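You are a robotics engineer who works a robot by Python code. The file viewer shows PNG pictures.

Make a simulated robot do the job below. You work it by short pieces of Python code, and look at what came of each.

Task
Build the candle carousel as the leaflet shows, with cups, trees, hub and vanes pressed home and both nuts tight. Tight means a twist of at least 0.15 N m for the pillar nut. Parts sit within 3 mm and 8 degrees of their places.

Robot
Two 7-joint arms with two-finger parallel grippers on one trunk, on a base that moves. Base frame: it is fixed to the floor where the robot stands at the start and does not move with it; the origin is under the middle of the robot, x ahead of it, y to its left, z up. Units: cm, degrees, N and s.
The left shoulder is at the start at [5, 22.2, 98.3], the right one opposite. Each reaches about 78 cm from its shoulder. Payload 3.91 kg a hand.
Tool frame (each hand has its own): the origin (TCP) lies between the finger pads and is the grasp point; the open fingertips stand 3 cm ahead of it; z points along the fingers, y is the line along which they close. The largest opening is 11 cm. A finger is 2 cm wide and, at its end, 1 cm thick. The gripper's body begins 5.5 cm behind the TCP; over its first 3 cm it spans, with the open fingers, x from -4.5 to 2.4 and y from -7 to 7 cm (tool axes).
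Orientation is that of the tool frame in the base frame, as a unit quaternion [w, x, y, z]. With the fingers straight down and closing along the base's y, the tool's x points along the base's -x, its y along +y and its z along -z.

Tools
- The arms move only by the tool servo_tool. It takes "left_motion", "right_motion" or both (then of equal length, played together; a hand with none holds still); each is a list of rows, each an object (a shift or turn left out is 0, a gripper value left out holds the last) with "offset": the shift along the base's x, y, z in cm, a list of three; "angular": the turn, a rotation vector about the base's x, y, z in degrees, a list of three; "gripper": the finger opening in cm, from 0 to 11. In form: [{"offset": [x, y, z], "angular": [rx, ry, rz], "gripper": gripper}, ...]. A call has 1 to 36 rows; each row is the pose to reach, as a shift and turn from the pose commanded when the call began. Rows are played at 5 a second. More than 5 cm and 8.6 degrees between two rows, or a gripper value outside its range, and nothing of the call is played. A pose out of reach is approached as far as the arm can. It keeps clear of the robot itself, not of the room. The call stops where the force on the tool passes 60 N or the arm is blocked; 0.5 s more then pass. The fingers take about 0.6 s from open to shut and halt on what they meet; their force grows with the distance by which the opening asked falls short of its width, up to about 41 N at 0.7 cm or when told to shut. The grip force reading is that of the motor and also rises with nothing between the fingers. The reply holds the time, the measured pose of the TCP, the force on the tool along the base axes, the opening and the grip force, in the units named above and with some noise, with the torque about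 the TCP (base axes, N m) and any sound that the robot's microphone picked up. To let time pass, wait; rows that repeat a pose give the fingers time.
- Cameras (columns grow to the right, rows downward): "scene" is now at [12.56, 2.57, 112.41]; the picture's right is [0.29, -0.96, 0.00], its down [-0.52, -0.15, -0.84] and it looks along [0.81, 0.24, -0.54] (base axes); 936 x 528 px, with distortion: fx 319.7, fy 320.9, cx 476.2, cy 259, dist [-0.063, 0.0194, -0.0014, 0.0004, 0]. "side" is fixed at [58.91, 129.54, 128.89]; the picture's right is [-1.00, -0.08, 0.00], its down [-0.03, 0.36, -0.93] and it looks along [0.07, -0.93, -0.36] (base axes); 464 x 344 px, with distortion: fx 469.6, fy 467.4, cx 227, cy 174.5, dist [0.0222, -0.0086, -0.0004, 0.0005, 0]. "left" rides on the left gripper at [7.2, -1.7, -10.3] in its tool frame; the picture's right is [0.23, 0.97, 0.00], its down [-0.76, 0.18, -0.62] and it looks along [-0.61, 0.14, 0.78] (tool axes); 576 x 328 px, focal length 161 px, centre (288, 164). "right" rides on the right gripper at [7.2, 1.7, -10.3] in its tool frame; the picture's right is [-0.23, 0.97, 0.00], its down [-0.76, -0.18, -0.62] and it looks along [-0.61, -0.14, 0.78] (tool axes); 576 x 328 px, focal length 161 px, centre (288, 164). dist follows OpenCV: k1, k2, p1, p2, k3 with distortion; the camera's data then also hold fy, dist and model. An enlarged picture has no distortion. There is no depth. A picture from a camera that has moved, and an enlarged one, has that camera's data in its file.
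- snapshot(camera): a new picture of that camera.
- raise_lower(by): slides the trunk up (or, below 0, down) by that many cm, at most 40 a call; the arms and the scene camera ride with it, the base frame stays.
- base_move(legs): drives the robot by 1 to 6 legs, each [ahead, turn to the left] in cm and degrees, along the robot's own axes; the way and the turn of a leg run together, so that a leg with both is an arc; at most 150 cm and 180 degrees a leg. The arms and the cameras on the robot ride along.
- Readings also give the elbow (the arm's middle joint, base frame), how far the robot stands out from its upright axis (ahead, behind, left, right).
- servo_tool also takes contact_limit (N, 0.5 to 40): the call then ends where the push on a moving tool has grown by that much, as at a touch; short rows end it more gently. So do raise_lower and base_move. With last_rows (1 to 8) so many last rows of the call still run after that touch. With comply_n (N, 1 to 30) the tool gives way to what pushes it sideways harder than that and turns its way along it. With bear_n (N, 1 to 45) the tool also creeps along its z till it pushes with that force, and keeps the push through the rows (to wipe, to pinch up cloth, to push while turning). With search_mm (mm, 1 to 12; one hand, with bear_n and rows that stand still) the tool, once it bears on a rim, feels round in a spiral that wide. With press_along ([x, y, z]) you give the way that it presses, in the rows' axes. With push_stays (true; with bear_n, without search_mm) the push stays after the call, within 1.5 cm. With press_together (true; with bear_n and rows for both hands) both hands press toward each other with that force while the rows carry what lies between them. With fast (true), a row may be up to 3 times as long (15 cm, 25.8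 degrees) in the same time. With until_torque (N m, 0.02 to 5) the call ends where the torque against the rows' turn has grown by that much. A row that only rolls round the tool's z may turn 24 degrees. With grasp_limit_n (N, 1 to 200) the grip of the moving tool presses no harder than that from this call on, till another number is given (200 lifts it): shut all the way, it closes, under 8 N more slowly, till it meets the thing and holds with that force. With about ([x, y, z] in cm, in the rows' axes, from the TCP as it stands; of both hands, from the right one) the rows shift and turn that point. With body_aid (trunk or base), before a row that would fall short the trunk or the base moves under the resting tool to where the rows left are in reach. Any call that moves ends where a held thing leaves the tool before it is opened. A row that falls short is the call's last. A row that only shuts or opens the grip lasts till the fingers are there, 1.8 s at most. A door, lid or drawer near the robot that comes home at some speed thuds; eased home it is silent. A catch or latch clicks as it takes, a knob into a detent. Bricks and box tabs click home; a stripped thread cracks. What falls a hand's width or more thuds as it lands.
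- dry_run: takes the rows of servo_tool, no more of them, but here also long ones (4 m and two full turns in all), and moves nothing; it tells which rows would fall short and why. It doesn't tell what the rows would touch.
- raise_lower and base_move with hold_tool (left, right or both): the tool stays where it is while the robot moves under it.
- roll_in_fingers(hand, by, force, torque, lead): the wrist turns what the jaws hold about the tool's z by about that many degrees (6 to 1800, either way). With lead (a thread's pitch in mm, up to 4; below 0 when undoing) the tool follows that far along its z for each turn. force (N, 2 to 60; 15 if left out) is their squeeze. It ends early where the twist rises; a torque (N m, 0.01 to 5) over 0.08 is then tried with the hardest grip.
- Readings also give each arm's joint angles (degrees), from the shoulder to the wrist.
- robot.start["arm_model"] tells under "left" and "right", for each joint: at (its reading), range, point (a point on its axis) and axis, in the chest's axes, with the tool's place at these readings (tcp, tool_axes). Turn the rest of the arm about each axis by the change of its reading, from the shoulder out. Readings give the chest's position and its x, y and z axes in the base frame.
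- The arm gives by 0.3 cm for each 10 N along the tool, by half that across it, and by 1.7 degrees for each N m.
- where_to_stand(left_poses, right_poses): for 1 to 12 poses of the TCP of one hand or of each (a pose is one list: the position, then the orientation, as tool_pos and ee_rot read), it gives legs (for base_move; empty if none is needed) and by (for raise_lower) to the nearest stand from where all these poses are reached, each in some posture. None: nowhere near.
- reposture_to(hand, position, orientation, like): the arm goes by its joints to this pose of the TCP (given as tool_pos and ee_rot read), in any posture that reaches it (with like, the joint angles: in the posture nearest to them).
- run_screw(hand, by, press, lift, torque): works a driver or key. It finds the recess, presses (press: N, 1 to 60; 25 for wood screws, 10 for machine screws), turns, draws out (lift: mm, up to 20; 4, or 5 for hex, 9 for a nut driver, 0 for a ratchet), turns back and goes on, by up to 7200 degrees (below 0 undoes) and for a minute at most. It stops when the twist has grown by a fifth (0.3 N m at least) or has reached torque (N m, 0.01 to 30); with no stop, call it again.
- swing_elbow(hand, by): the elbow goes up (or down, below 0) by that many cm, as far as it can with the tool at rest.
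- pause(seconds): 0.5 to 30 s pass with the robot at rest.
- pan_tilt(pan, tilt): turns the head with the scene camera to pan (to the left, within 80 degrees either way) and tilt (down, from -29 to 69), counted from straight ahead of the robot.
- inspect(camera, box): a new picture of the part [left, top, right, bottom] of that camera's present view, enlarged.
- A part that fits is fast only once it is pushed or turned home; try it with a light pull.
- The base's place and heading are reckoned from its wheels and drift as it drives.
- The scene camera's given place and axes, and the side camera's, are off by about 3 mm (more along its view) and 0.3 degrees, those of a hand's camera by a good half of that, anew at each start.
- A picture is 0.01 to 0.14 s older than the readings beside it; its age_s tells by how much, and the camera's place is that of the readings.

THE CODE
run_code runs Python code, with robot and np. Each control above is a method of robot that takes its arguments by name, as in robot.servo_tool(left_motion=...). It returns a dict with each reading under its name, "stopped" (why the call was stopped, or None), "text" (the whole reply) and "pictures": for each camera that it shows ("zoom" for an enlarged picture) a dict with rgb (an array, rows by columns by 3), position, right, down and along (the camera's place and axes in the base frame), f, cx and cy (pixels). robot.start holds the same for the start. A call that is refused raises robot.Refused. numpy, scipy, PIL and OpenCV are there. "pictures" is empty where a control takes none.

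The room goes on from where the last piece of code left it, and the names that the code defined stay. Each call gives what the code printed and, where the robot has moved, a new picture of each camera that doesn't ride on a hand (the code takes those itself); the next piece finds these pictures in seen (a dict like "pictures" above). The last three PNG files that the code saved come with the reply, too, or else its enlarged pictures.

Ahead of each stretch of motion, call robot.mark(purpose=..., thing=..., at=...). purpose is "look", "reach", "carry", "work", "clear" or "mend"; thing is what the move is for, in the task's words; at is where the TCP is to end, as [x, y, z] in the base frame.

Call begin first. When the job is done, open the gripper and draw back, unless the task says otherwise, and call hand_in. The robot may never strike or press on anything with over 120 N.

Request:
begin()

```text
The code runs in /workdir/runs/start0.
t: 0.0
left_tool_pos: [40.18, 36.12, 105.46]
left_ee_rot: [0.0, 0.0, 1.0, -0.001]
left_wrist_force: [-0.2, 0.9, -0.2]
left_torque: [0.02, 0.0, 0.03]
left_opening: 11.02
left_grasp_force: 0.0
left_joint angles: [-17.3, 133.1, 32.5, 84.9, 130.6, -100.4, 17.8]
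left_elbow: [12.74, 43.22, 118.12]
right_tool_pos: [45.78, -2.95, 105.26]
right_ee_rot: [0.0, -0.001, 1.0, 0.0]
right_wrist_force: [-0.8, 0.4, 0.4]
right_torque: [0.02, -0.01, -0.01]
right_opening: 11.02
right_grasp_force: 0.3
right_joint angles: [115.6, 8.5, -77.4, 62.8, -73.2, 115.2, -119.0]
right_elbow: [31.54, -24.32, 111.55]
trunk travel left (down, up): [-22.5, 25.7]
robot x, y, heading: [0.03, 0.19, -0.2]
stands out: [50.4, 29.3, 50.3, 31.6]
chest position: [-0.02, 0.01, 98.32]
chest axes: [[1.0, 0.0, 0.0], [0.0, 1.0, 0.0], [0.0, 0.0, 1.0]]
head pan, tilt: [16.7, 32.6]
at 0 s; pictures: scene, side
```

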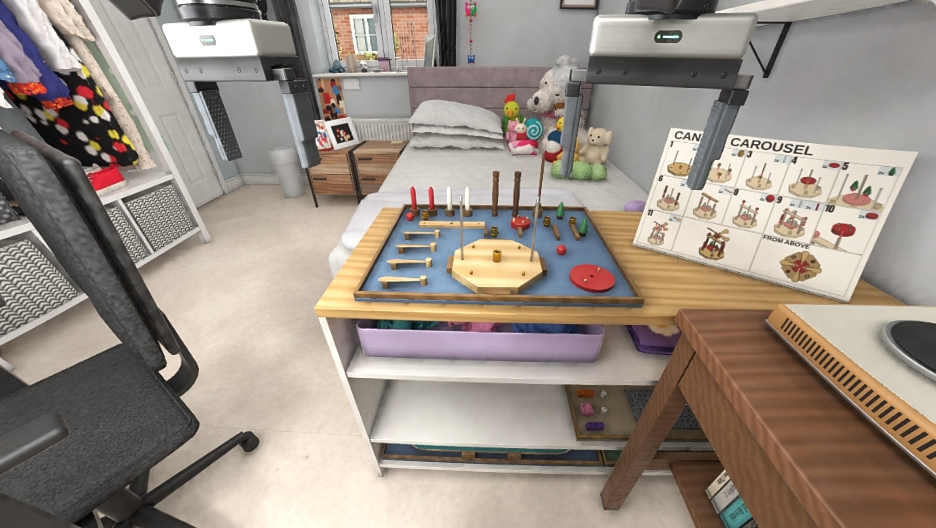

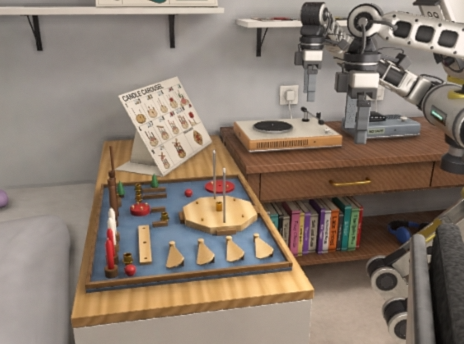

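```python
import PIL.Image as I
def save(p,name):
    I.fromarray(p['rgb'] if isinstance(p,dict) else p).save(name)
r=robot.inspect(camera='scene',box=[630,115,930,310]); z=r['pictures']['zoom']; print(z['rgb'].shape, {k:v for k,v in z.items() if k!='rgb'}); save(z,'a.png')
r=robot.inspect(camera='scene',box=[345,140,655,315]); save(r['pictures']['zoom'],'b.png')
print(robot.start.keys())
print(robot.start['arm_model'])
```

```text
(526, 936, 3) {'position': array([ 12.56,   2.57, 112.41]), 'right': array([ 0.2877, -0.9577,  0.    ]), 'down': array([-0.5157, -0.1549, -0.8426]), 'along': array([ 0.807 ,  0.2424, -0.5385]), 'f': 824.4, 'cx': -344.4, 'cy': 386.0, 'age_s': 0.045}
dict_keys(['stopped', 'text', 't', 'left_tool_pos', 'left_ee_rot', 'left_wrist_force', 'left_torque', 'left_opening', 'left_grasp_force', 'left_joint angles', 'left_elbow', 'right_tool_pos', 'right_ee_rot', 'right_wrist_force', 'right_torque', 'right_opening', 'right_grasp_force', 'right_joint angles', 'right_elbow', 'trunk travel left (down, up)', 'robot x, y, heading', 'stands out', 'chest position', 'chest axes', 'head pan, tilt', 'pictures', 'arm_model'])
{'left': {'at': [-17.29, 133.13, 32.49, 84.88, 130.59, -100.42, 17.82], 'range': [[-66.0, 170.0], [-23.0, 147.0], [-147.0, 147.0], [2.0, 144.0], [-164.0, 164.0], [-115.0, 115.0], [-172.0, 172.0]], 'point': [[5.0, 15.78, 0.0], [5.0, 22.22, 0.0], [6.81, 28.74, 5.83], [12.89, 43.21, 19.67], [21.76, 41.96, 22.62], [40.1, 36.07, 26.17], [40.1, 36.06, 20.67]], 'axis': [[0.0, -1.0, 0.0], [0.9548, 0.0, -0.2971], [-0.2032, -0.7298, -0.6528], [0.3299, 0.5767, -0.7474], [-0.9363, 0.3007, -0.1813], [-0.3059, -0.9521, 0.0008], [-0.0003, 0.0009, 1.0]], 'slides': [False, False, False, False, False, False, False], 'tcp': [40.1, 36.05, 7.17], 'tool_axes': [[-1.0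, -0.0001, -0.0003], [-0.0001, 1.0, -0.0009], [0.0003, -0.0009, -1.0]]}, 'right': {'at': [115.59, 8.49, -77.42, 62.84, -73.19, 115.16, -119.01], 'range': [[-66.0, 170.0], [-23.0, 147.0], [-147.0, 147.0], [2.0, 144.0], [-164.0, 164.0], [-115.0, 115.0], [-172.0, 172.0]], 'point': [[5.0, -15.78, 0.0], [5.0, -22.22, 0.0], [12.96, -23.54, 3.81], [31.62, -24.68, 13.23], [37.22, -18.53, 17.67], [45.82, -3.03, 26.0], [45.82, -3.03, 20.5]], 'axis': [[0.0, -1.0, 0.0], [0.4319, 0.0, -0.9019], [0.892, -0.1476, 0.4272], [-0.4505, -0.2154, 0.8664], [0.4391, 0.7915, 0.4251], [-0.8744, 0.4852, -0.0002], [0.0002, -0.0001, -1.0]], 'slides': [False, False, False, False, False, False, False], 'tcp': [45.82, -3.04, 7.0], 'tool_axes': [[-1.0, 0.0003, -0.0002], [0.0003, 1.0, -0.0001], [0.0002, -0.0001, -1.0]]}}
at 0 s; pictures: a.png, b.png
```

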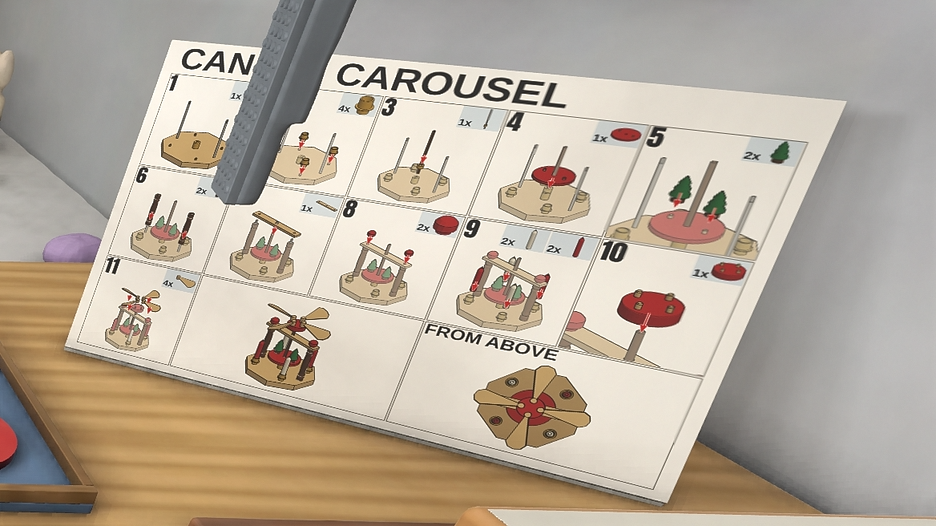

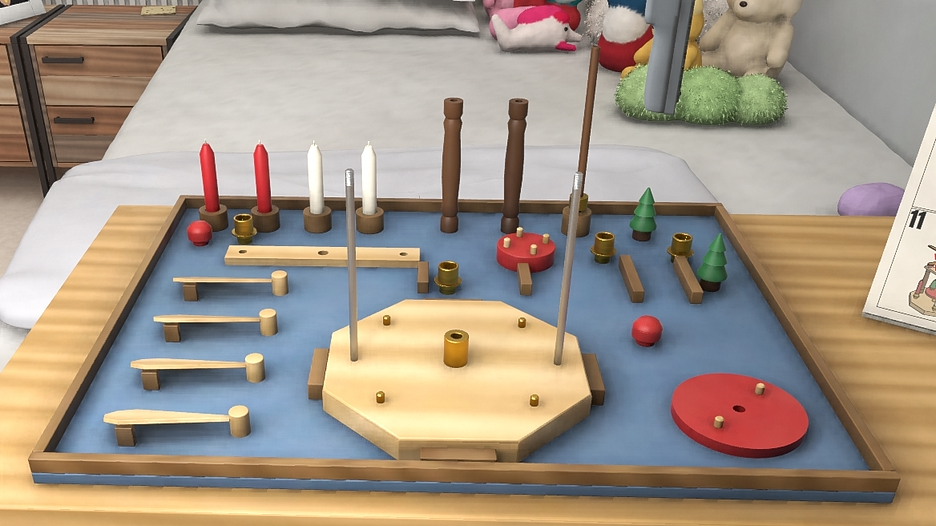

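```python
def zoom(cam,box,name=None):
    r=robot.inspect(camera=cam,box=box); z=r['pictures']['zoom']
    if name: save(z,name)
    return z
zoom('scene',[655,135,795,215],'a.png');zoom('scene',[770,145,910,225],'b.png');zoom('scene',[640,170,780,250],'c.png')
```

```text
at 0 s; pictures: a.png, b.png, c.png
```

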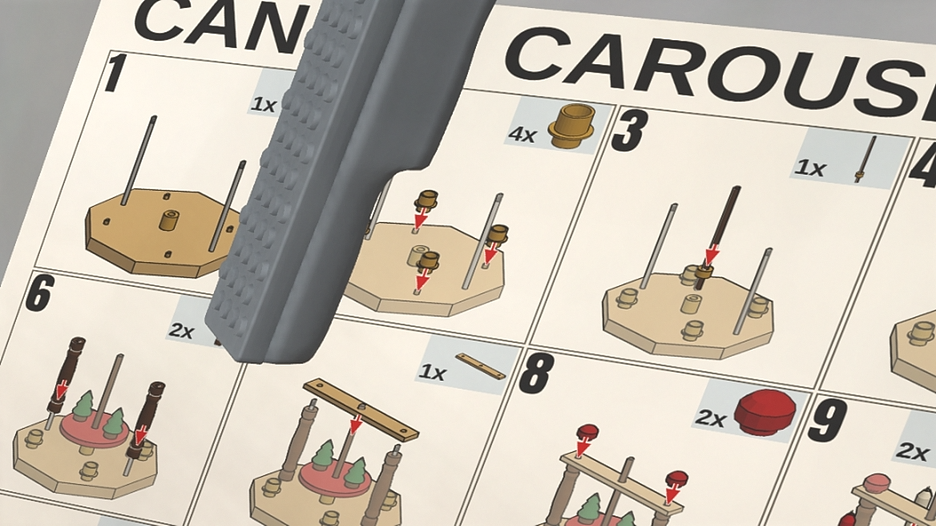

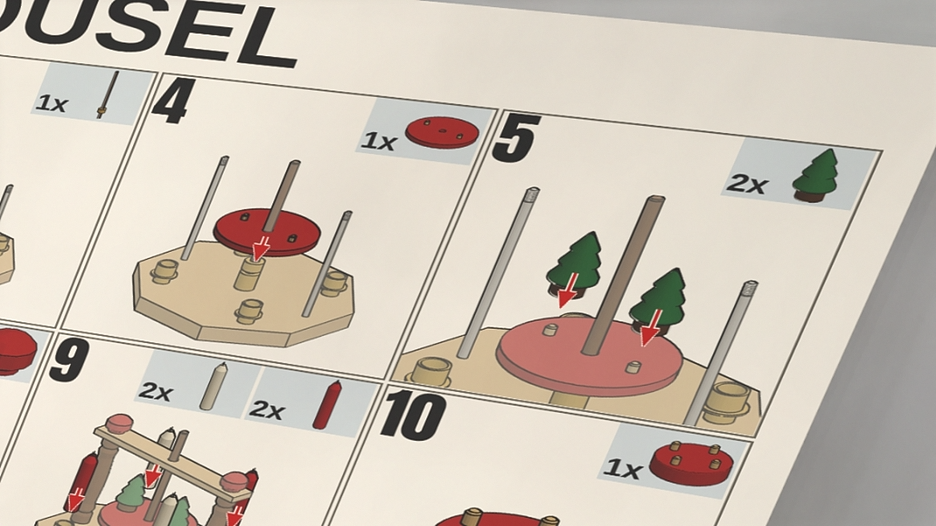

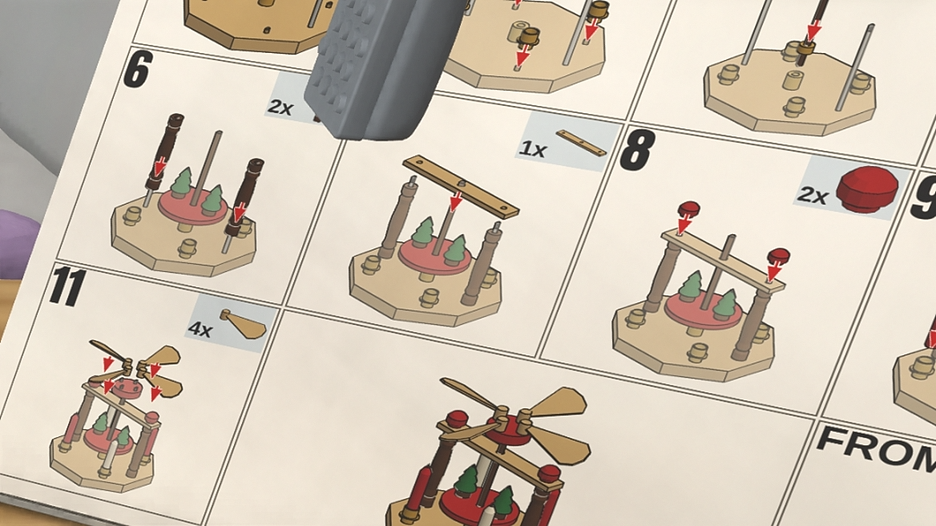

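```python
zoom('scene',[755,185,895,265],'a.png');zoom('scene',[750,225,870,295],'b.png');zoom('scene',[635,205,755,275],'c.png')
```

```text
at 0 s; pictures: a.png, b.png, c.png
```

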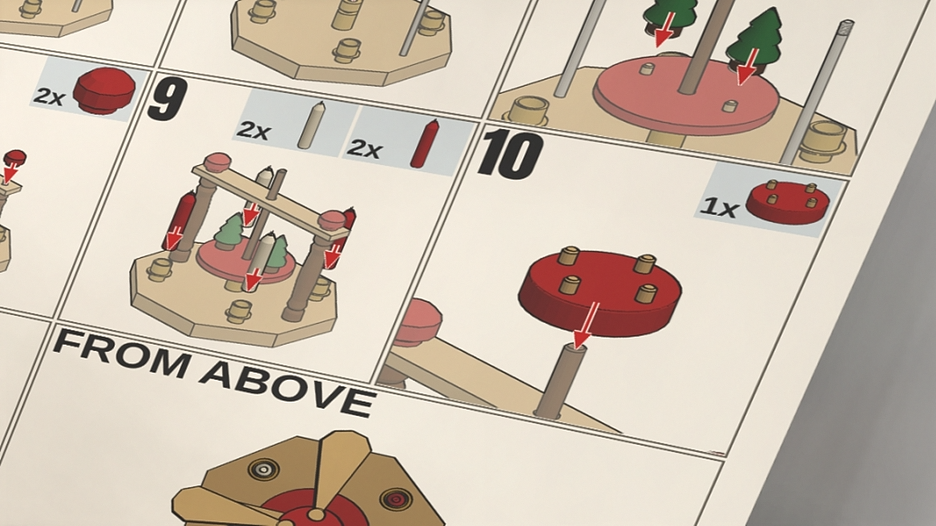

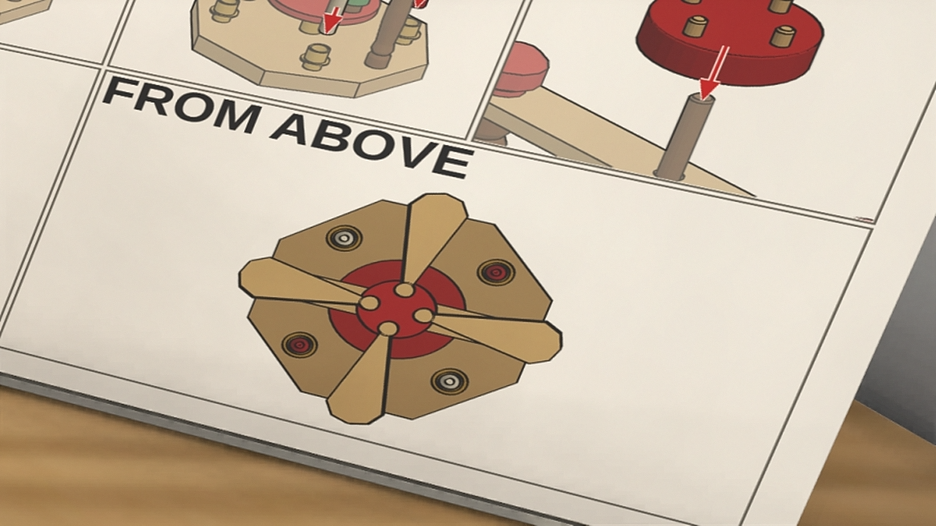

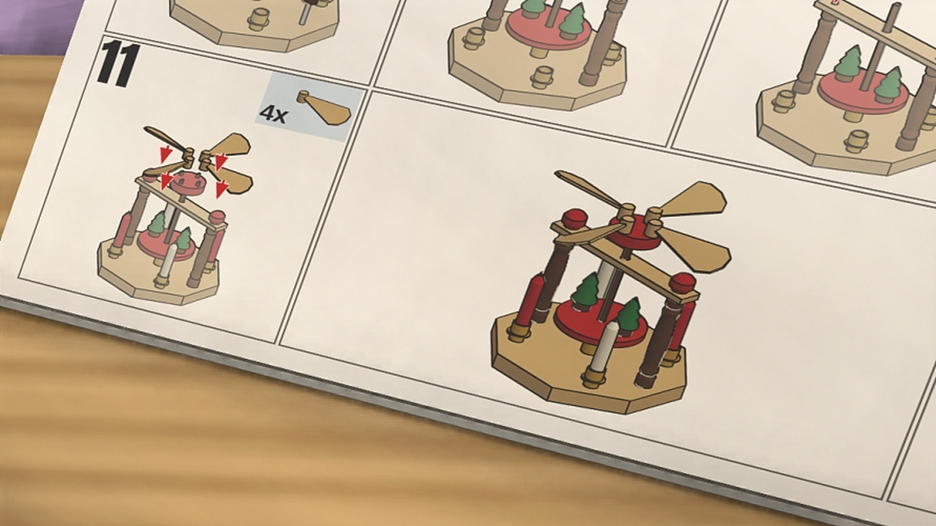

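```python
Z={}
Z['s1']=zoom('scene',[385,175,505,245],'a.png');Z['s2']=zoom('scene',[480,180,600,250],'b.png');Z['s3']=zoom('scene',[435,225,560,297],'c.png')
```

```text
at 0 s; pictures: a.png, b.png, c.png
```

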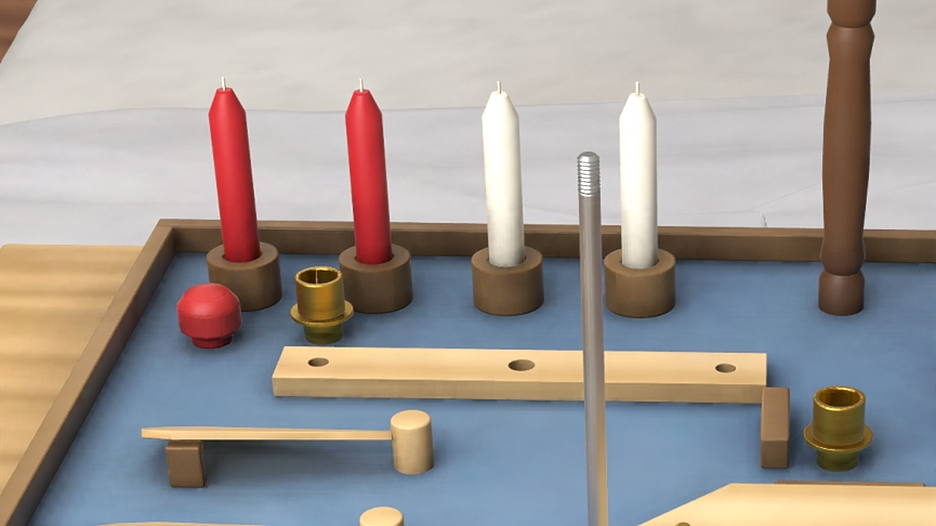

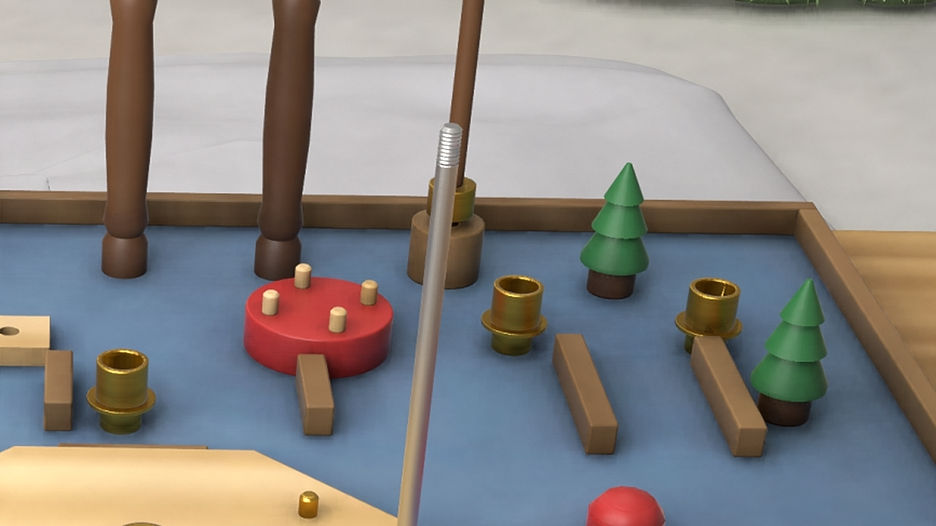

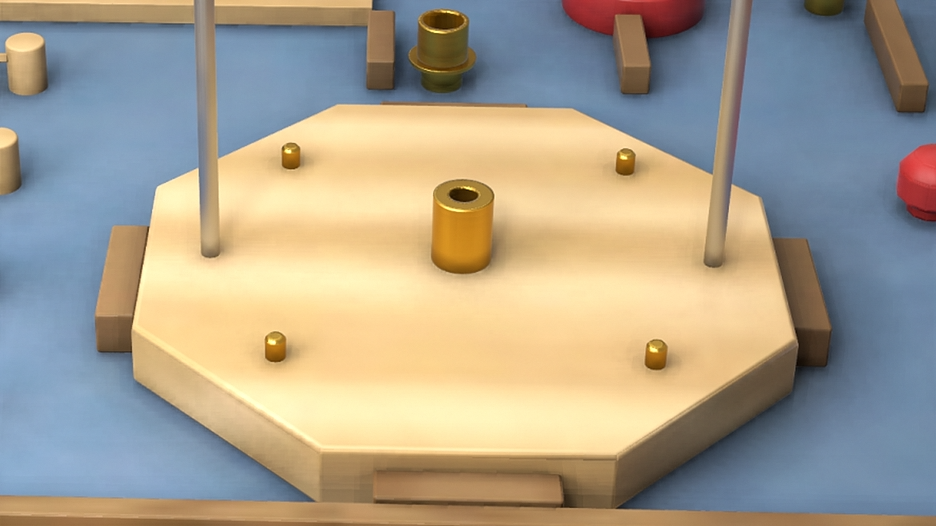

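```python
Z['s4']=zoom('scene',[355,220,485,297],'a.png');Z['s5']=zoom('scene',[530,225,650,297],'b.png');Z['d0']=zoom('side',[75,140,300,310],'c.png')
```

```text
at 0 s; pictures: a.png, b.png, c.png
```

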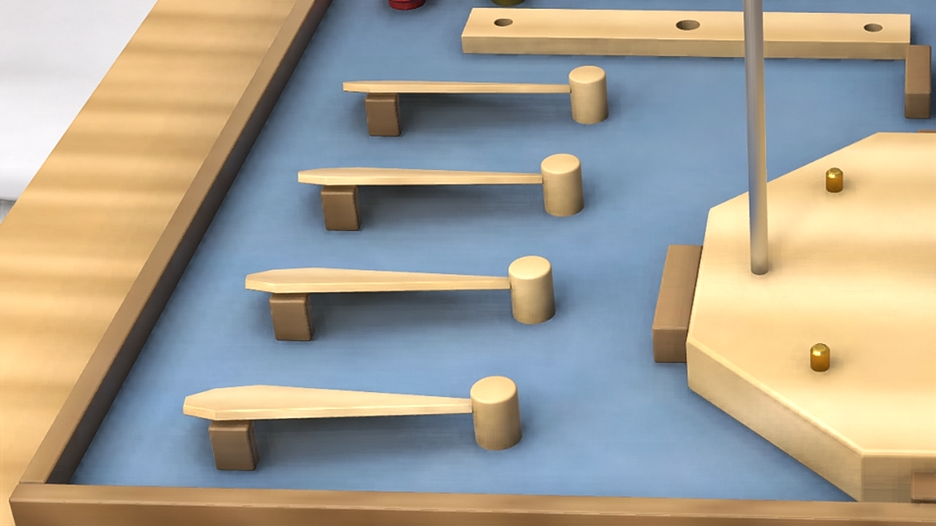

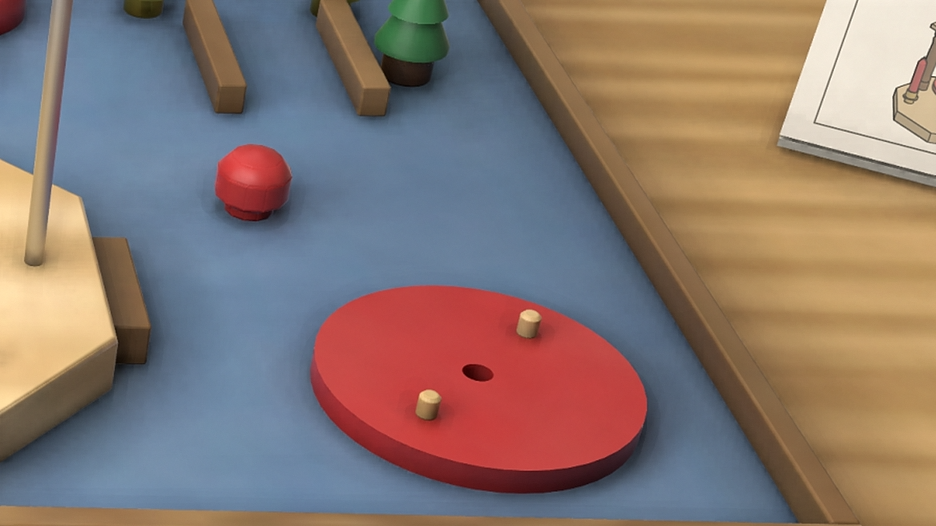

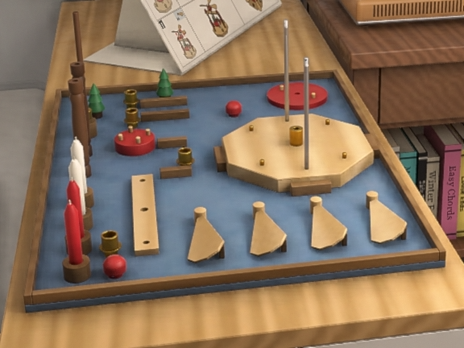

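```python
L0=robot.snapshot(camera='left')['pictures']['left'];R0=robot.snapshot(camera='right')['pictures']['right']
save(L0,'a.png');save(R0,'b.png')
print({k:v for k,v in L0.items() if k!='rgb'});print({k:v for k,v in R0.items() if k!='rgb'})
print({k:v for k,v in robot.start['pictures']['scene'].items() if k!='rgb'})
```

```text
{'position': array([ 33.04,  34.33, 115.92]), 'right': array([-2.269e-01,  9.739e-01,  8.000e-04]), 'down': array([0.7621, 0.177 , 0.6228]), 'along': array([ 0.6064,  0.1419, -0.7823]), 'f': 161.0, 'cx': 288.0, 'cy': 164.0, 'age_s': 0.029}
{'position': array([ 38.58,  -1.25, 115.61]), 'right': array([ 0.2266,  0.974 , -0.    ]), 'down': array([ 0.762 , -0.1773,  0.6228]), 'along': array([ 0.6066, -0.1411, -0.7824]), 'f': 161.0, 'cx': 288.0, 'cy': 164.0, 'age_s': 0.044}
{'position': array([ 12.56,   2.57, 112.41]), 'right': array([ 0.2877, -0.9577,  0.    ]), 'down': array([-0.5157, -0.1549, -0.8426]), 'along': array([ 0.807 ,  0.2424, -0.5385]), 'f': 319.7, 'cx': 476.2, 'cy': 259.0, 'fy': 320.9, 'dist': array([-0.063 ,  0.0194, -0.0014,  0.0004,  0.    ]), 'model': 'radial', 'age_s': 0.045}
at 0 s; pictures: a.png, b.png
```

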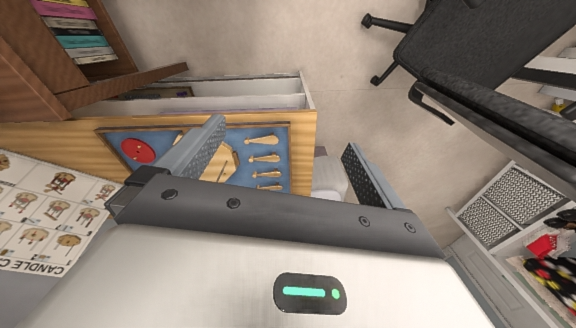

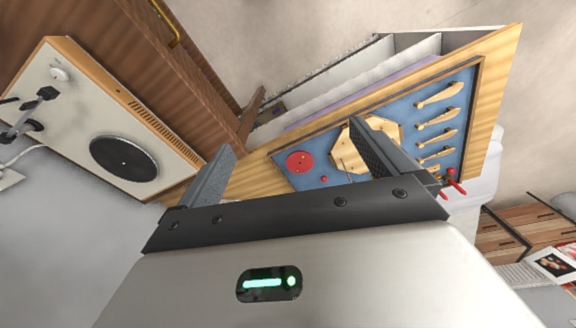

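```python
import cv2
from scipy.spatial.transform import Rotation as Rot
from PIL import ImageDraw
def ray(p,u,v):
    if 'dist' in p and p['dist'] is not None:
        K=np.array([[p['f'],0,p['cx']],[0,p.get('fy',p['f']),p['cy']],[0,0,1]])
        x,y=cv2.undistortPoints(np.array([[[u,v]]],float),K,np.array(p['dist']))[0,0]
    else:
        x=(u-p['cx'])/p['f'];y=(v-p['cy'])/p.get('fy',p['f'])
    d=np.array(p['along'])+x*np.array(p['right'])+y*np.array(p['down'])
    return np.array(p['position'],float),d/np.linalg.norm(d)
def proj(p,X):
    X=np.array(X,float)-p['position']
    x=X@p['right']/(X@p['along']);y=X@p['down']/(X@p['along'])
    if 'dist' in p and p['dist'] is not None:
        k1,k2,p1,p2,k3=p['dist'];r2=x*x+y*y;c=1+k1*r2+k2*r2*r2+k3*r2**3
        x,y=x*c+2*p1*x*y+p2*(r2+2*x*x),y*c+p1*(r2+2*y*y)+2*p2*x*y
    return np.array([p['cx']+p['f']*x,p['cy']+p.get('fy',p['f'])*y])
def atz(p,u,v,z):
    o,d=ray(p,u,v);return o+d*(z-o[2])/d[2]
def tri(*obs):
    A=np.zeros((3,3));b=np.zeros(3);R=[]
    for p,u,v in obs:
        o,d=ray(p,u,v);M=np.eye(3)-np.outer(d,d);A+=M;b+=M@o;R.append((o,M))
    X=np.linalg.solve(A,b)
    return X.round(2),[round(float(np.linalg.norm(M@(X-o))),2) for o,M in R]
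def up(p,name,s=2):
    im=I.fromarray(p['rgb']);im.resize((im.width*s,im.height*s),I.LANCZOS).save(name)
np.set_printoptions(precision=2,suppress=True)
Z['d1']=zoom('side',[175,160,265,240]);Z['d2']=zoom('side',[95,160,185,230]);Z['d3']=zoom('side',[85,215,185,290])
up(Z['d1'],'a.png');up(Z['d2'],'b.png');up(Z['d3'],'c.png')
for k in Z: print(k,Z[k]['rgb'].shape,Z[k]['f'],Z[k]['cx'],Z[k]['cy'])
```

```text
s1 (526, 936, 3) 2387.9 703.5 630.1
s2 (526, 936, 3) 2382.1 -12.8 592.3
s3 (526, 936, 3) 2333.2 311.2 247.8
s4 (526, 936, 3) 2168.4 853.4 265.7
s5 (526, 936, 3) 2302.7 -363.2 247.1
d0 (348, 464, 3) 958.0 312.2 70.6
d1 (348, 464, 3) 2034.6 262.2 63.0
d2 (348, 464, 3) 2325.3 662.2 72.0
d3 (348, 464, 3) 2172.7 657.0 -188.2
at 0 s; pictures: a.png, b.png, c.png
```

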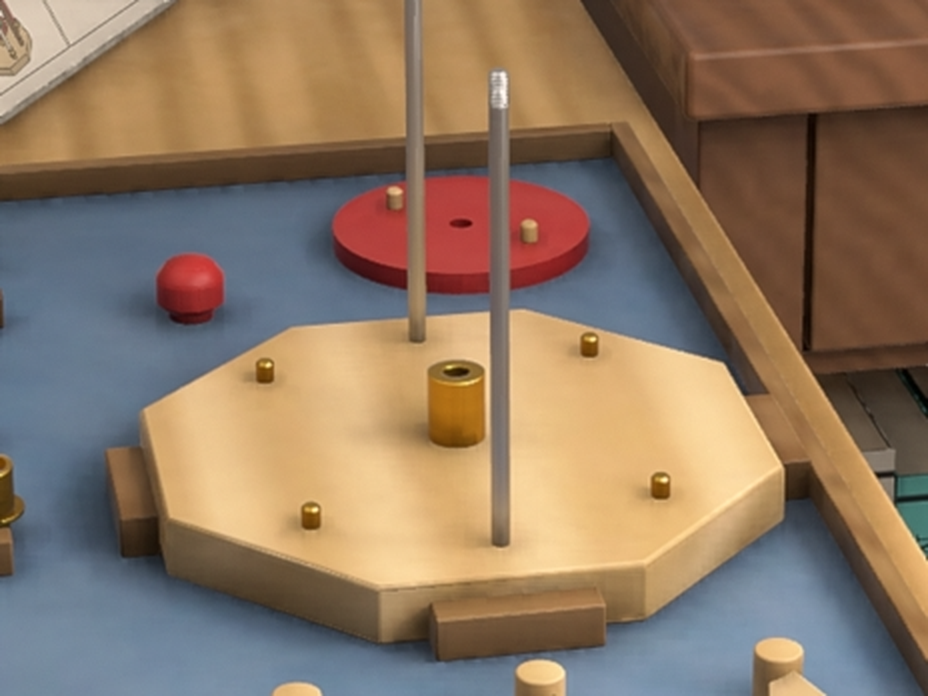

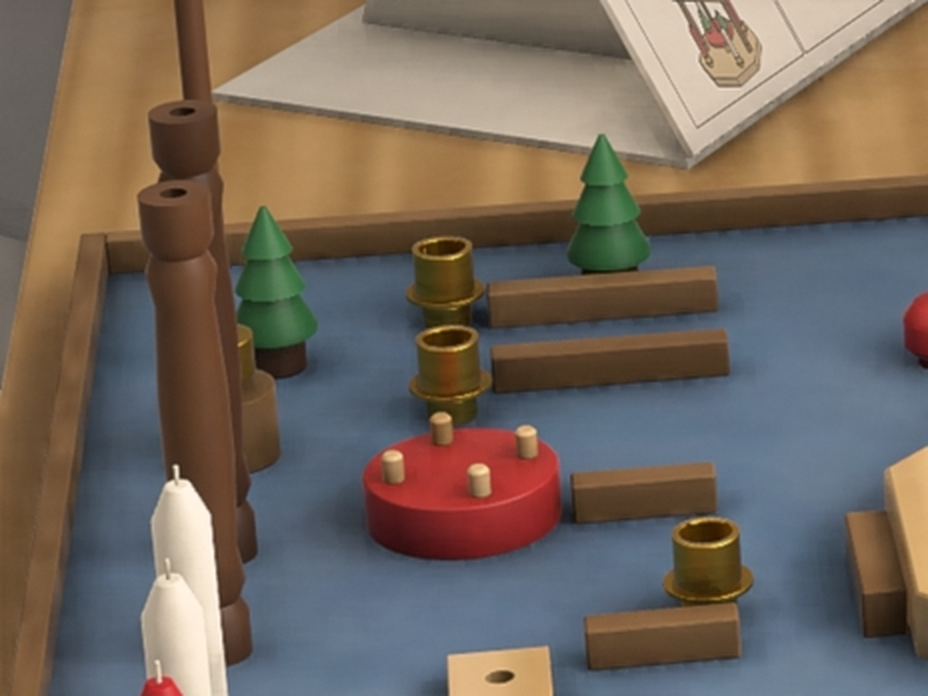

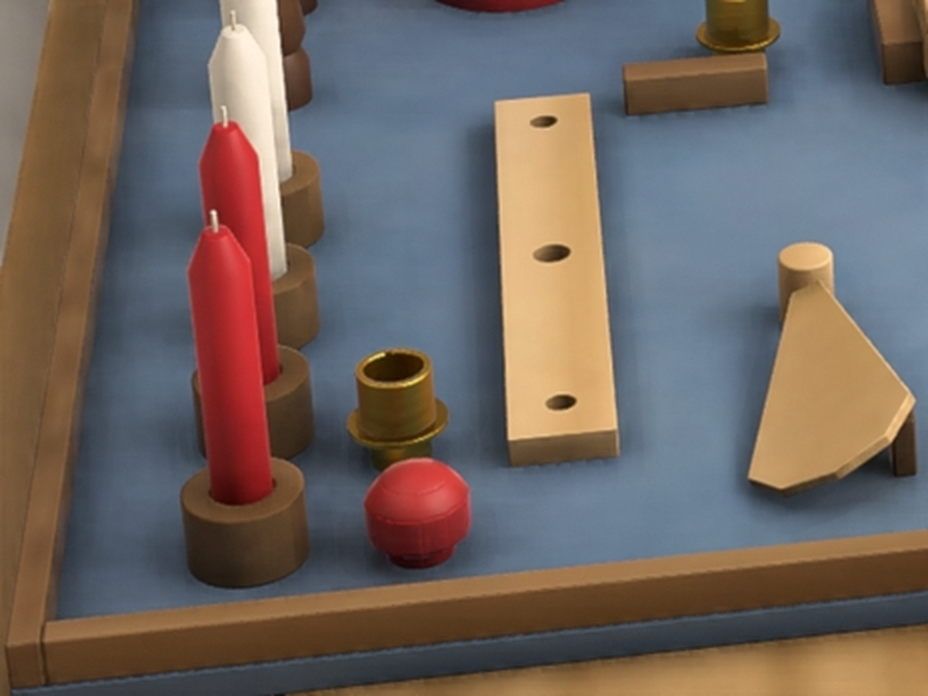

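```python
def T(name,a,b):
    X,e=tri((Z[a[0]],a[1],a[2]),(Z[b[0]],b[1]/2,b[2]/2));print(name,X,e);return X
P={}
for n,a,b in [
 ('bush top',('s3',463,192),('d1',456,371)),
 ('peg FL top',('s3',290,147),('d1',311,507)),
 ('peg FR top',('s3',625,153),('d1',265,362)),
 ('peg NL top',('s3',275,337),('d1',660,477)),
 ('peg NR top',('s3',656,345),('d1',589,337)),
 ('rodL foot',('s3',210,252),('d1',500,542)),
 ('rodR foot',('s3',714,262),('d1',417,338)),
 ('rodL top',('s1',589,155),('d1',498,71)),
 ('disc hole',('s5',478,372),('d1',460,223)),
 ('disc peg far',('s5',529,315),('d1',394,190)),
 ('disc peg near',('s5',429,396),('d1',529,223)),
 ('nutR top',('s5',253,152),('d1',190,258)),
 ('nutL top',('s1',209,290),('d3',417,468)),
 ('cup1 top',('s1',319,275),('d3',393,367)),
 ('cup2 top',('s1',839,397),('d2',706,531)),
 ('cup3 top',('s2',518,285),('d2',447,337)),
 ('cup4 top',('s2',714,288),('d2',442,248)),
 ('tree1 tip',('s2',629,163),('d2',263,206)),
 ('tree2 tip',('s2',810,279),('d2',602,134)),
 ('hub p1',('s2',303,267),('d2',392,455)),
 ('hub p2',('s2',369,284),('d2',441,416)),
 ('hub p3',('s2',338,311),('d2',526,430)),
 ('hub p4',('s2',270,294),('d2',479,468)),
 ('bar hL',('s1',318,362),('d3',560,402)),
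 ('bar hM',('s1',521,365),('d3',551,253)),
 ('bar hR',('s1',725,368),('d3',543,121)),
 ('cand1 top',('s1',224,90),('d3',215,231)),
 ('cand2 top',('s1',362,92),('d3',225,124)),
 ('cand3 top',('s1',499,94),('d3',234,28)),
 ('cand4 top',('s1',638,95),('d2',177,482)),
 ('vane4 top',('s4',587,74),('d3',805,257)),
 ('vane1 top',('s4',494,389),('d1',778,650)),
 ]: P[n]=T(n,a,b)
Z['s6']=zoom('scene',[465,140,585,225],'a.png')
Z['d4']=zoom('side',[75,135,165,215]);up(Z['d4'],'b.png')
Z['d5']=zoom('side',[160,215,290,290]);up(Z['d5'],'c.png')
```

```text
bush top [69.83 15.18 76.86] [0.11, 0.11]
peg FL top [73.57 21.65 75.24] [0.11, 0.11]
peg FR top [76.32 11.42 75.23] [0.08, 0.08]
peg NL top [63.34 18.93 75.27] [0.1, 0.1]
peg NR top [66.09  8.7  75.24] [0.08, 0.08]
rodL foot [67.88 22.39 74.66] [0.09, 0.09]
rodR foot [71.78  7.87 74.63] [0.06, 0.06]
rodL top [67.89 22.32 89.41] [0.09, 0.09]
disc hole [71.55 -5.15 73.38] [0.05, 0.05]
disc peg far [74.06 -6.5  74.02] [0.03, 0.03]
disc peg near [68.95 -3.7  74.04] [0.04, 0.04]
nutR top [80.19  2.02 74.74] [0.04, 0.04]
nutL top [86.36 44.26 74.65] [0.13, 0.13]
cup1 top [87.97 40.45 75.04] [0.15, 0.15]
cup2 top [83.9  19.2  75.06] [0.09, 0.09]
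cup3 top [94.05  6.84 75.  ] [0.05, 0.05]
cup4 top [95.97 -0.02 74.95] [0.05, 0.05]
tree1 tip [100.24   3.68  77.67] [0.05, 0.05]
tree2 tip [91.49 -2.93 77.71] [0.05, 0.05]
hub p1 [93.61 14.69 74.85] [0.07, 0.07]
hub p2 [92.88 12.1  74.86] [0.04, 0.04]
hub p3 [90.29 12.81 74.86] [0.06, 0.06]
hub p4 [90.97 15.41 74.86] [0.06, 0.06]
bar hL [84.35 38.99 73.34] [0.13, 0.13]
bar hM [86.32 31.77 73.33] [0.11, 0.11]
bar hR [88.29 24.53 73.32] [0.09, 0.09]
cand1 top [90.36 44.84 81.03] [0.12, 0.12]
cand2 top [91.71 39.79 81.03] [0.09, 0.09]
cand3 top [93.05 34.79 81.03] [0.07, 0.07]
cand4 top [94.42 29.75 81.04] [0.07, 0.07]
vane4 top [79.35 33.2  74.33] [0.14, 0.14]
vane1 top [59.64 27.96 74.43] [0.13, 0.13]
at 0 s; pictures: a.png, b.png, c.png
```

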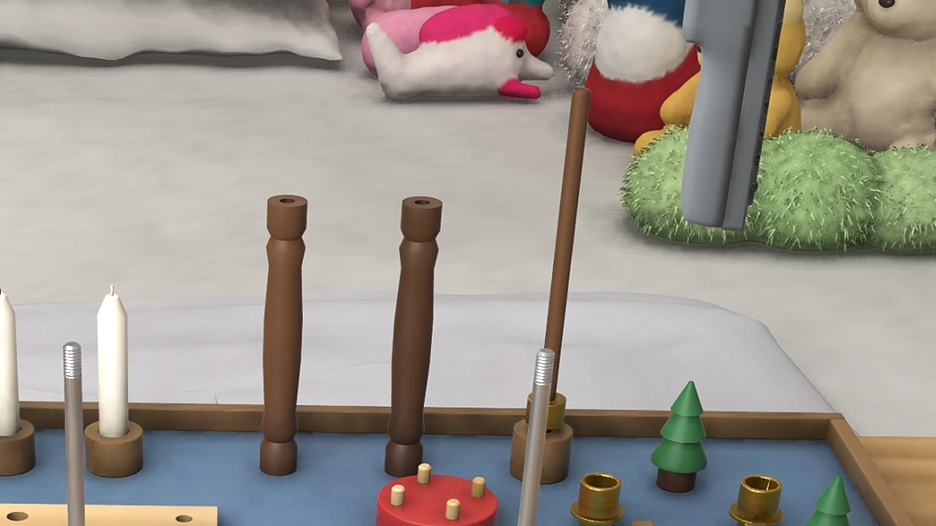

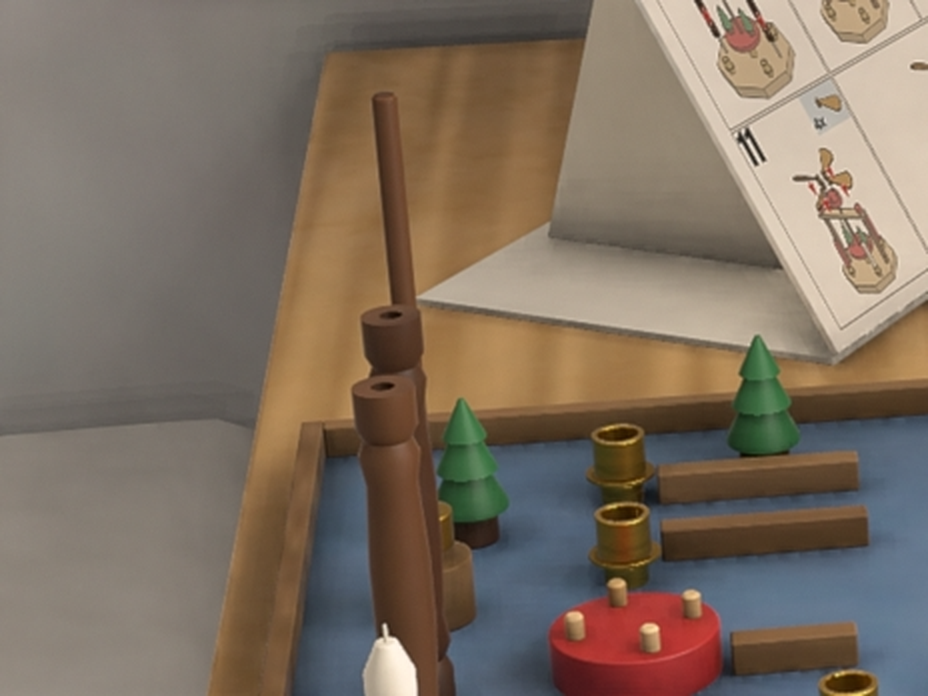

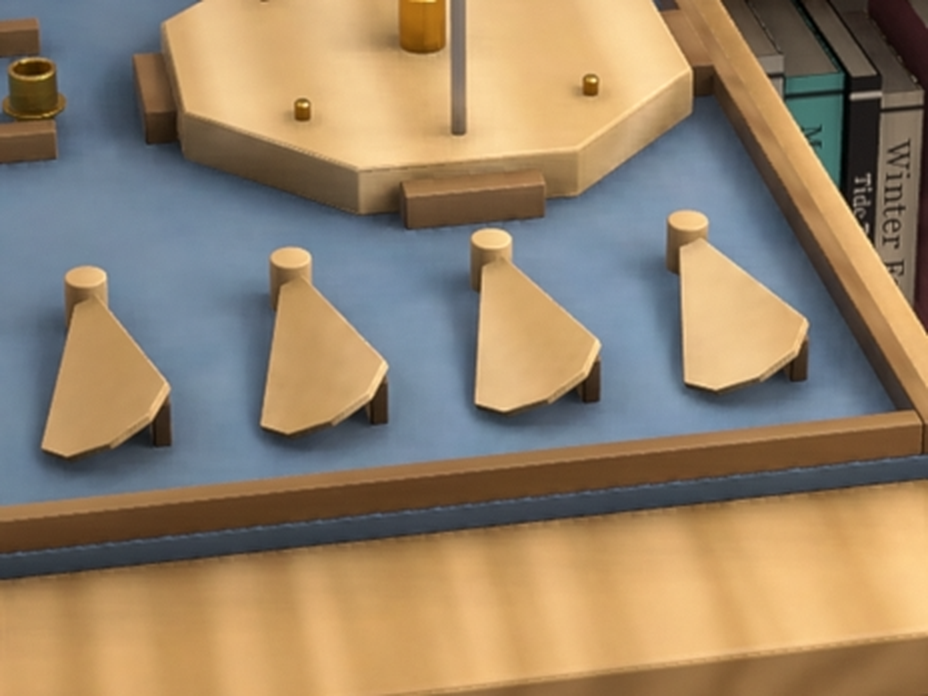

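```python
for n,a,b in [
 ('pil1 top',('s6',287,201),('d4',384,386)),
 ('pil2 top',('s6',422,202),('d4',391,315)),
 ('spindle top',('s6',580,90),('d4',385,96)),
 ('vane1 top',('s4',494,387),('d5',687,219)),
 ('vane2 top',('s4',530,265),('d5',491,238)),
 ('vane3 top',('s4',561,162),('d5',290,256)),
 ('vane4 top',('s4',587,74),('d5',86,275)),
 ]: P[n]=T(n,a,b)
S0=robot.start['pictures']['scene'];D0=robot.start['pictures']['side']
c0=np.array([69.83,15.16]);th=np.radians(15.0)
def tr(X):
    d=np.array(X[:2])-c0
    return np.array([d@[np.cos(th),np.sin(th)],d@[-np.sin(th),np.cos(th)],X[2]])
for k in P: print(k,tr(P[k]))
print('floor pts')
for n,(u,v,z) in {'cab top FL':(315,308,71.5),'cab foot L':(379,474,0),'table leg':(612,507,0),'table corner':(679,310,75),'chair wheel':(250,447,0),'chair wheel2':(150,525,0),'chair seat':(197,425,48),'cab bottom R':(600,470,3)}.items():
    X=atz(S0,u,v,z);print(n,X,tr(X))
print(tri((S0,315,308),(D0,312,291)), tri((S0,679,310),(D0,246,166)))
zoom('side',[300,120,464,344],'a.png')
zoom('scene',[0,230,470,528],'b.png')
zoom('scene',[470,230,936,528],'c.png')
```

```text
pil1 top [96.44 22.16 85.51] [0.06, 0.06]
pil2 top [98.03 16.37 85.5 ] [0.07, 0.07]
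spindle top [99.71 10.15 90.46] [0.05, 0.05]
vane1 top [59.65 27.97 74.49] [0.14, 0.14]
vane2 top [66.21 29.71 74.46] [0.15, 0.15]
vane3 top [72.78 31.43 74.43] [0.13, 0.13]
vane4 top [79.32 33.17 74.38] [0.11, 0.11]
bush top [ 0.01  0.02 76.86]
peg FL top [ 5.29  5.3  75.24]
peg FR top [ 5.3  -5.29 75.23]
peg NL top [-5.29  5.32 75.27]
peg NR top [-5.28 -5.27 75.24]
rodL foot [-0.01  7.49 74.66]
rodR foot [-0.   -7.55 74.63]
rodL top [-0.02  7.42 89.41]
disc hole [ -3.6  -20.06  73.38]
disc peg far [ -1.52 -22.02  74.02]
disc peg near [ -5.73 -17.99  74.04]
nutR top [  6.61 -15.37  74.74]
nutL top [23.5  23.83 74.65]
cup1 top [24.07 19.73 75.04]
cup2 top [14.64  0.26 75.06]
cup3 top [ 21.24 -14.31  75.  ]
cup4 top [ 21.32 -21.43  74.95]
tree1 tip [ 26.4  -18.96  77.67]
tree2 tip [ 16.24 -23.08  77.71]
hub p1 [22.85 -6.61 74.85]
hub p2 [21.47 -8.92 74.86]
hub p3 [19.15 -7.57 74.86]
hub p4 [20.48 -5.23 74.86]
bar hL [20.19 19.26 73.34]
bar hM [20.23 11.78 73.33]
bar hR [20.26  4.27 73.32]
cand1 top [27.51 23.36 81.03]
cand2 top [27.51 18.13 81.03]
cand3 top [27.51 12.95 81.03]
cand4 top [27.53  7.73 81.04]
vane4 top [13.83 14.94 74.38]
vane1 top [-6.52 15.01 74.49]
pil1 top [27.52 -0.13 85.51]
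pil2 top [27.55 -6.13 85.5 ]
spindle top [ 27.57 -12.57  90.46]
vane2 top [ 0.27 14.99 74.46]
vane3 top [ 7.06 14.95 74.43]
floor pts
cab top FL [47.92 45.92 71.5 ] [-13.2   35.39  71.5 ]
cab foot L [48.52 46.24  0.  ] [-12.54  35.54   0.  ]
table leg [ 60.33 -25.72   0.  ] [-19.75 -37.02   0.  ]
table corner [ 62.88 -19.86  75.  ] [-15.78 -32.02  75.  ]
chair wheel [42.07 93.74  0.  ] [-6.48 83.08  0.  ]
chair wheel2 [ 16.45 102.71   0.  ] [-28.9   98.38   0.  ]
chair seat [29.42 69.53 48.  ] [-24.96  62.98  48.  ]
cab bottom R [ 68.71 -21.68   3.  ] [-10.61 -35.29   3.  ]
(array([47.79, 46.01, 71.42]), [0.18, 0.18]) (array([ 63.83, -20.29,  74.47]), [0.15, 0.15])
at 0 s; pictures: a.png, b.png, c.png
```

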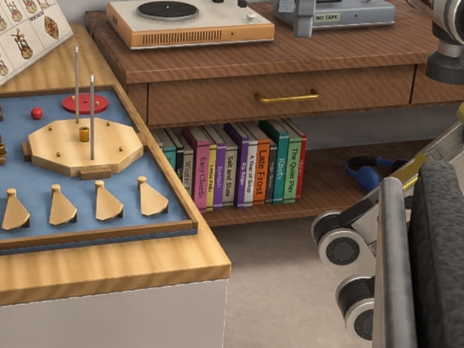

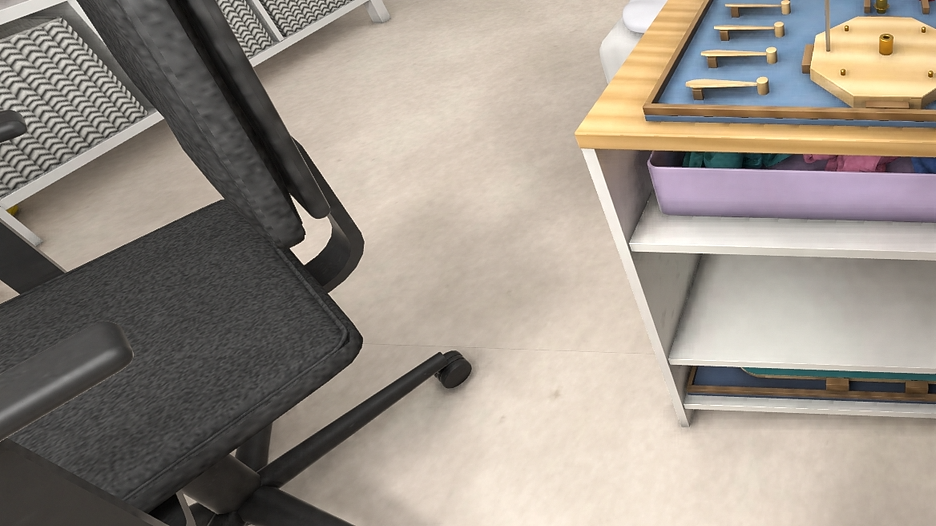

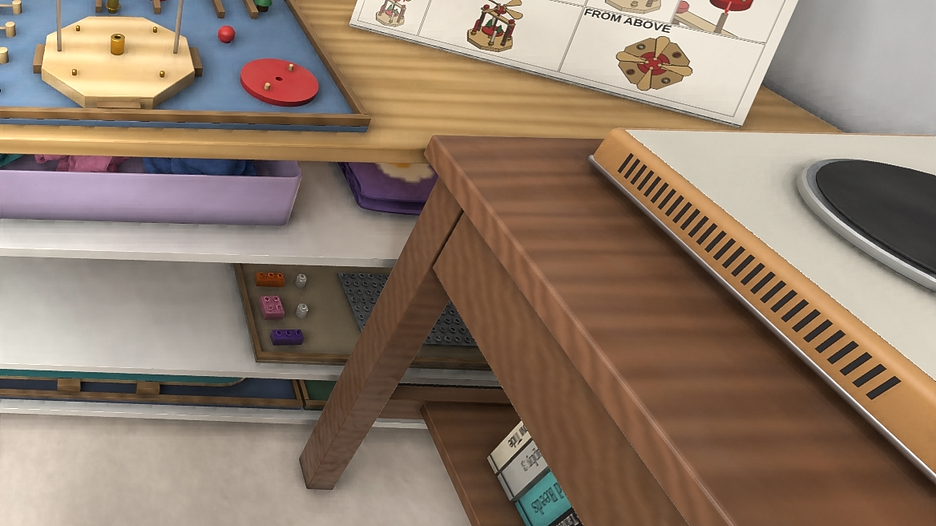

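```python
z=zoom('side',[355,220,464,344]);up(z,'a.png')
zz=zoom('side',[280,0,464,150]);up(zz,'b.png')
for n,(u,v,h) in {'edge1':(679,310,74.5),'edge2':(740,418,74.5),'edge3':(800,526,74.5)}.items():
    X=atz(S0,u,v,h);print(n,X,tr(X))
for h in (5,7,9):
  for u,v in ((388,278),(400,322)):
    print(h,atz(D0,u,v,h))
def quat(R): 
    q=Rot.from_matrix(R).as_quat();return [q[3],q[0],q[1],q[2]]
print(robot.where_to_stand(left_poses=[[88,40.4,77,0,0,1,0],[63.3,18.9,79,0,0,1,0]],right_poses=[[96,0,77,0,0,1,0],[66,8.7,79,0,0,1,0]]))
```

```text
edge1 [ 63.55 -20.16  74.5 ] [-15.2  -32.49  74.5 ]
edge2 [ 43.11 -23.24  74.5 ] [-35.75 -30.18  74.5 ]
edge3 [ 32.12 -24.55  74.5 ] [-46.7  -28.59  74.5 ]
5 [ -1.59 -63.44   5.  ]
5 [  1.29 -31.6    5.  ]
7 [ -0.61 -60.33   7.  ]
7 [  2.22 -29.     7.  ]
9 [  0.36 -57.21   9.  ]
9 [  3.15 -26.4    9.  ]
{'stopped': None, 'text': 'legs: None\nby: None', 'legs': None, 'by': None, 'pictures': {}}
at 0 s; pictures: scene, side, a.png, b.png
```

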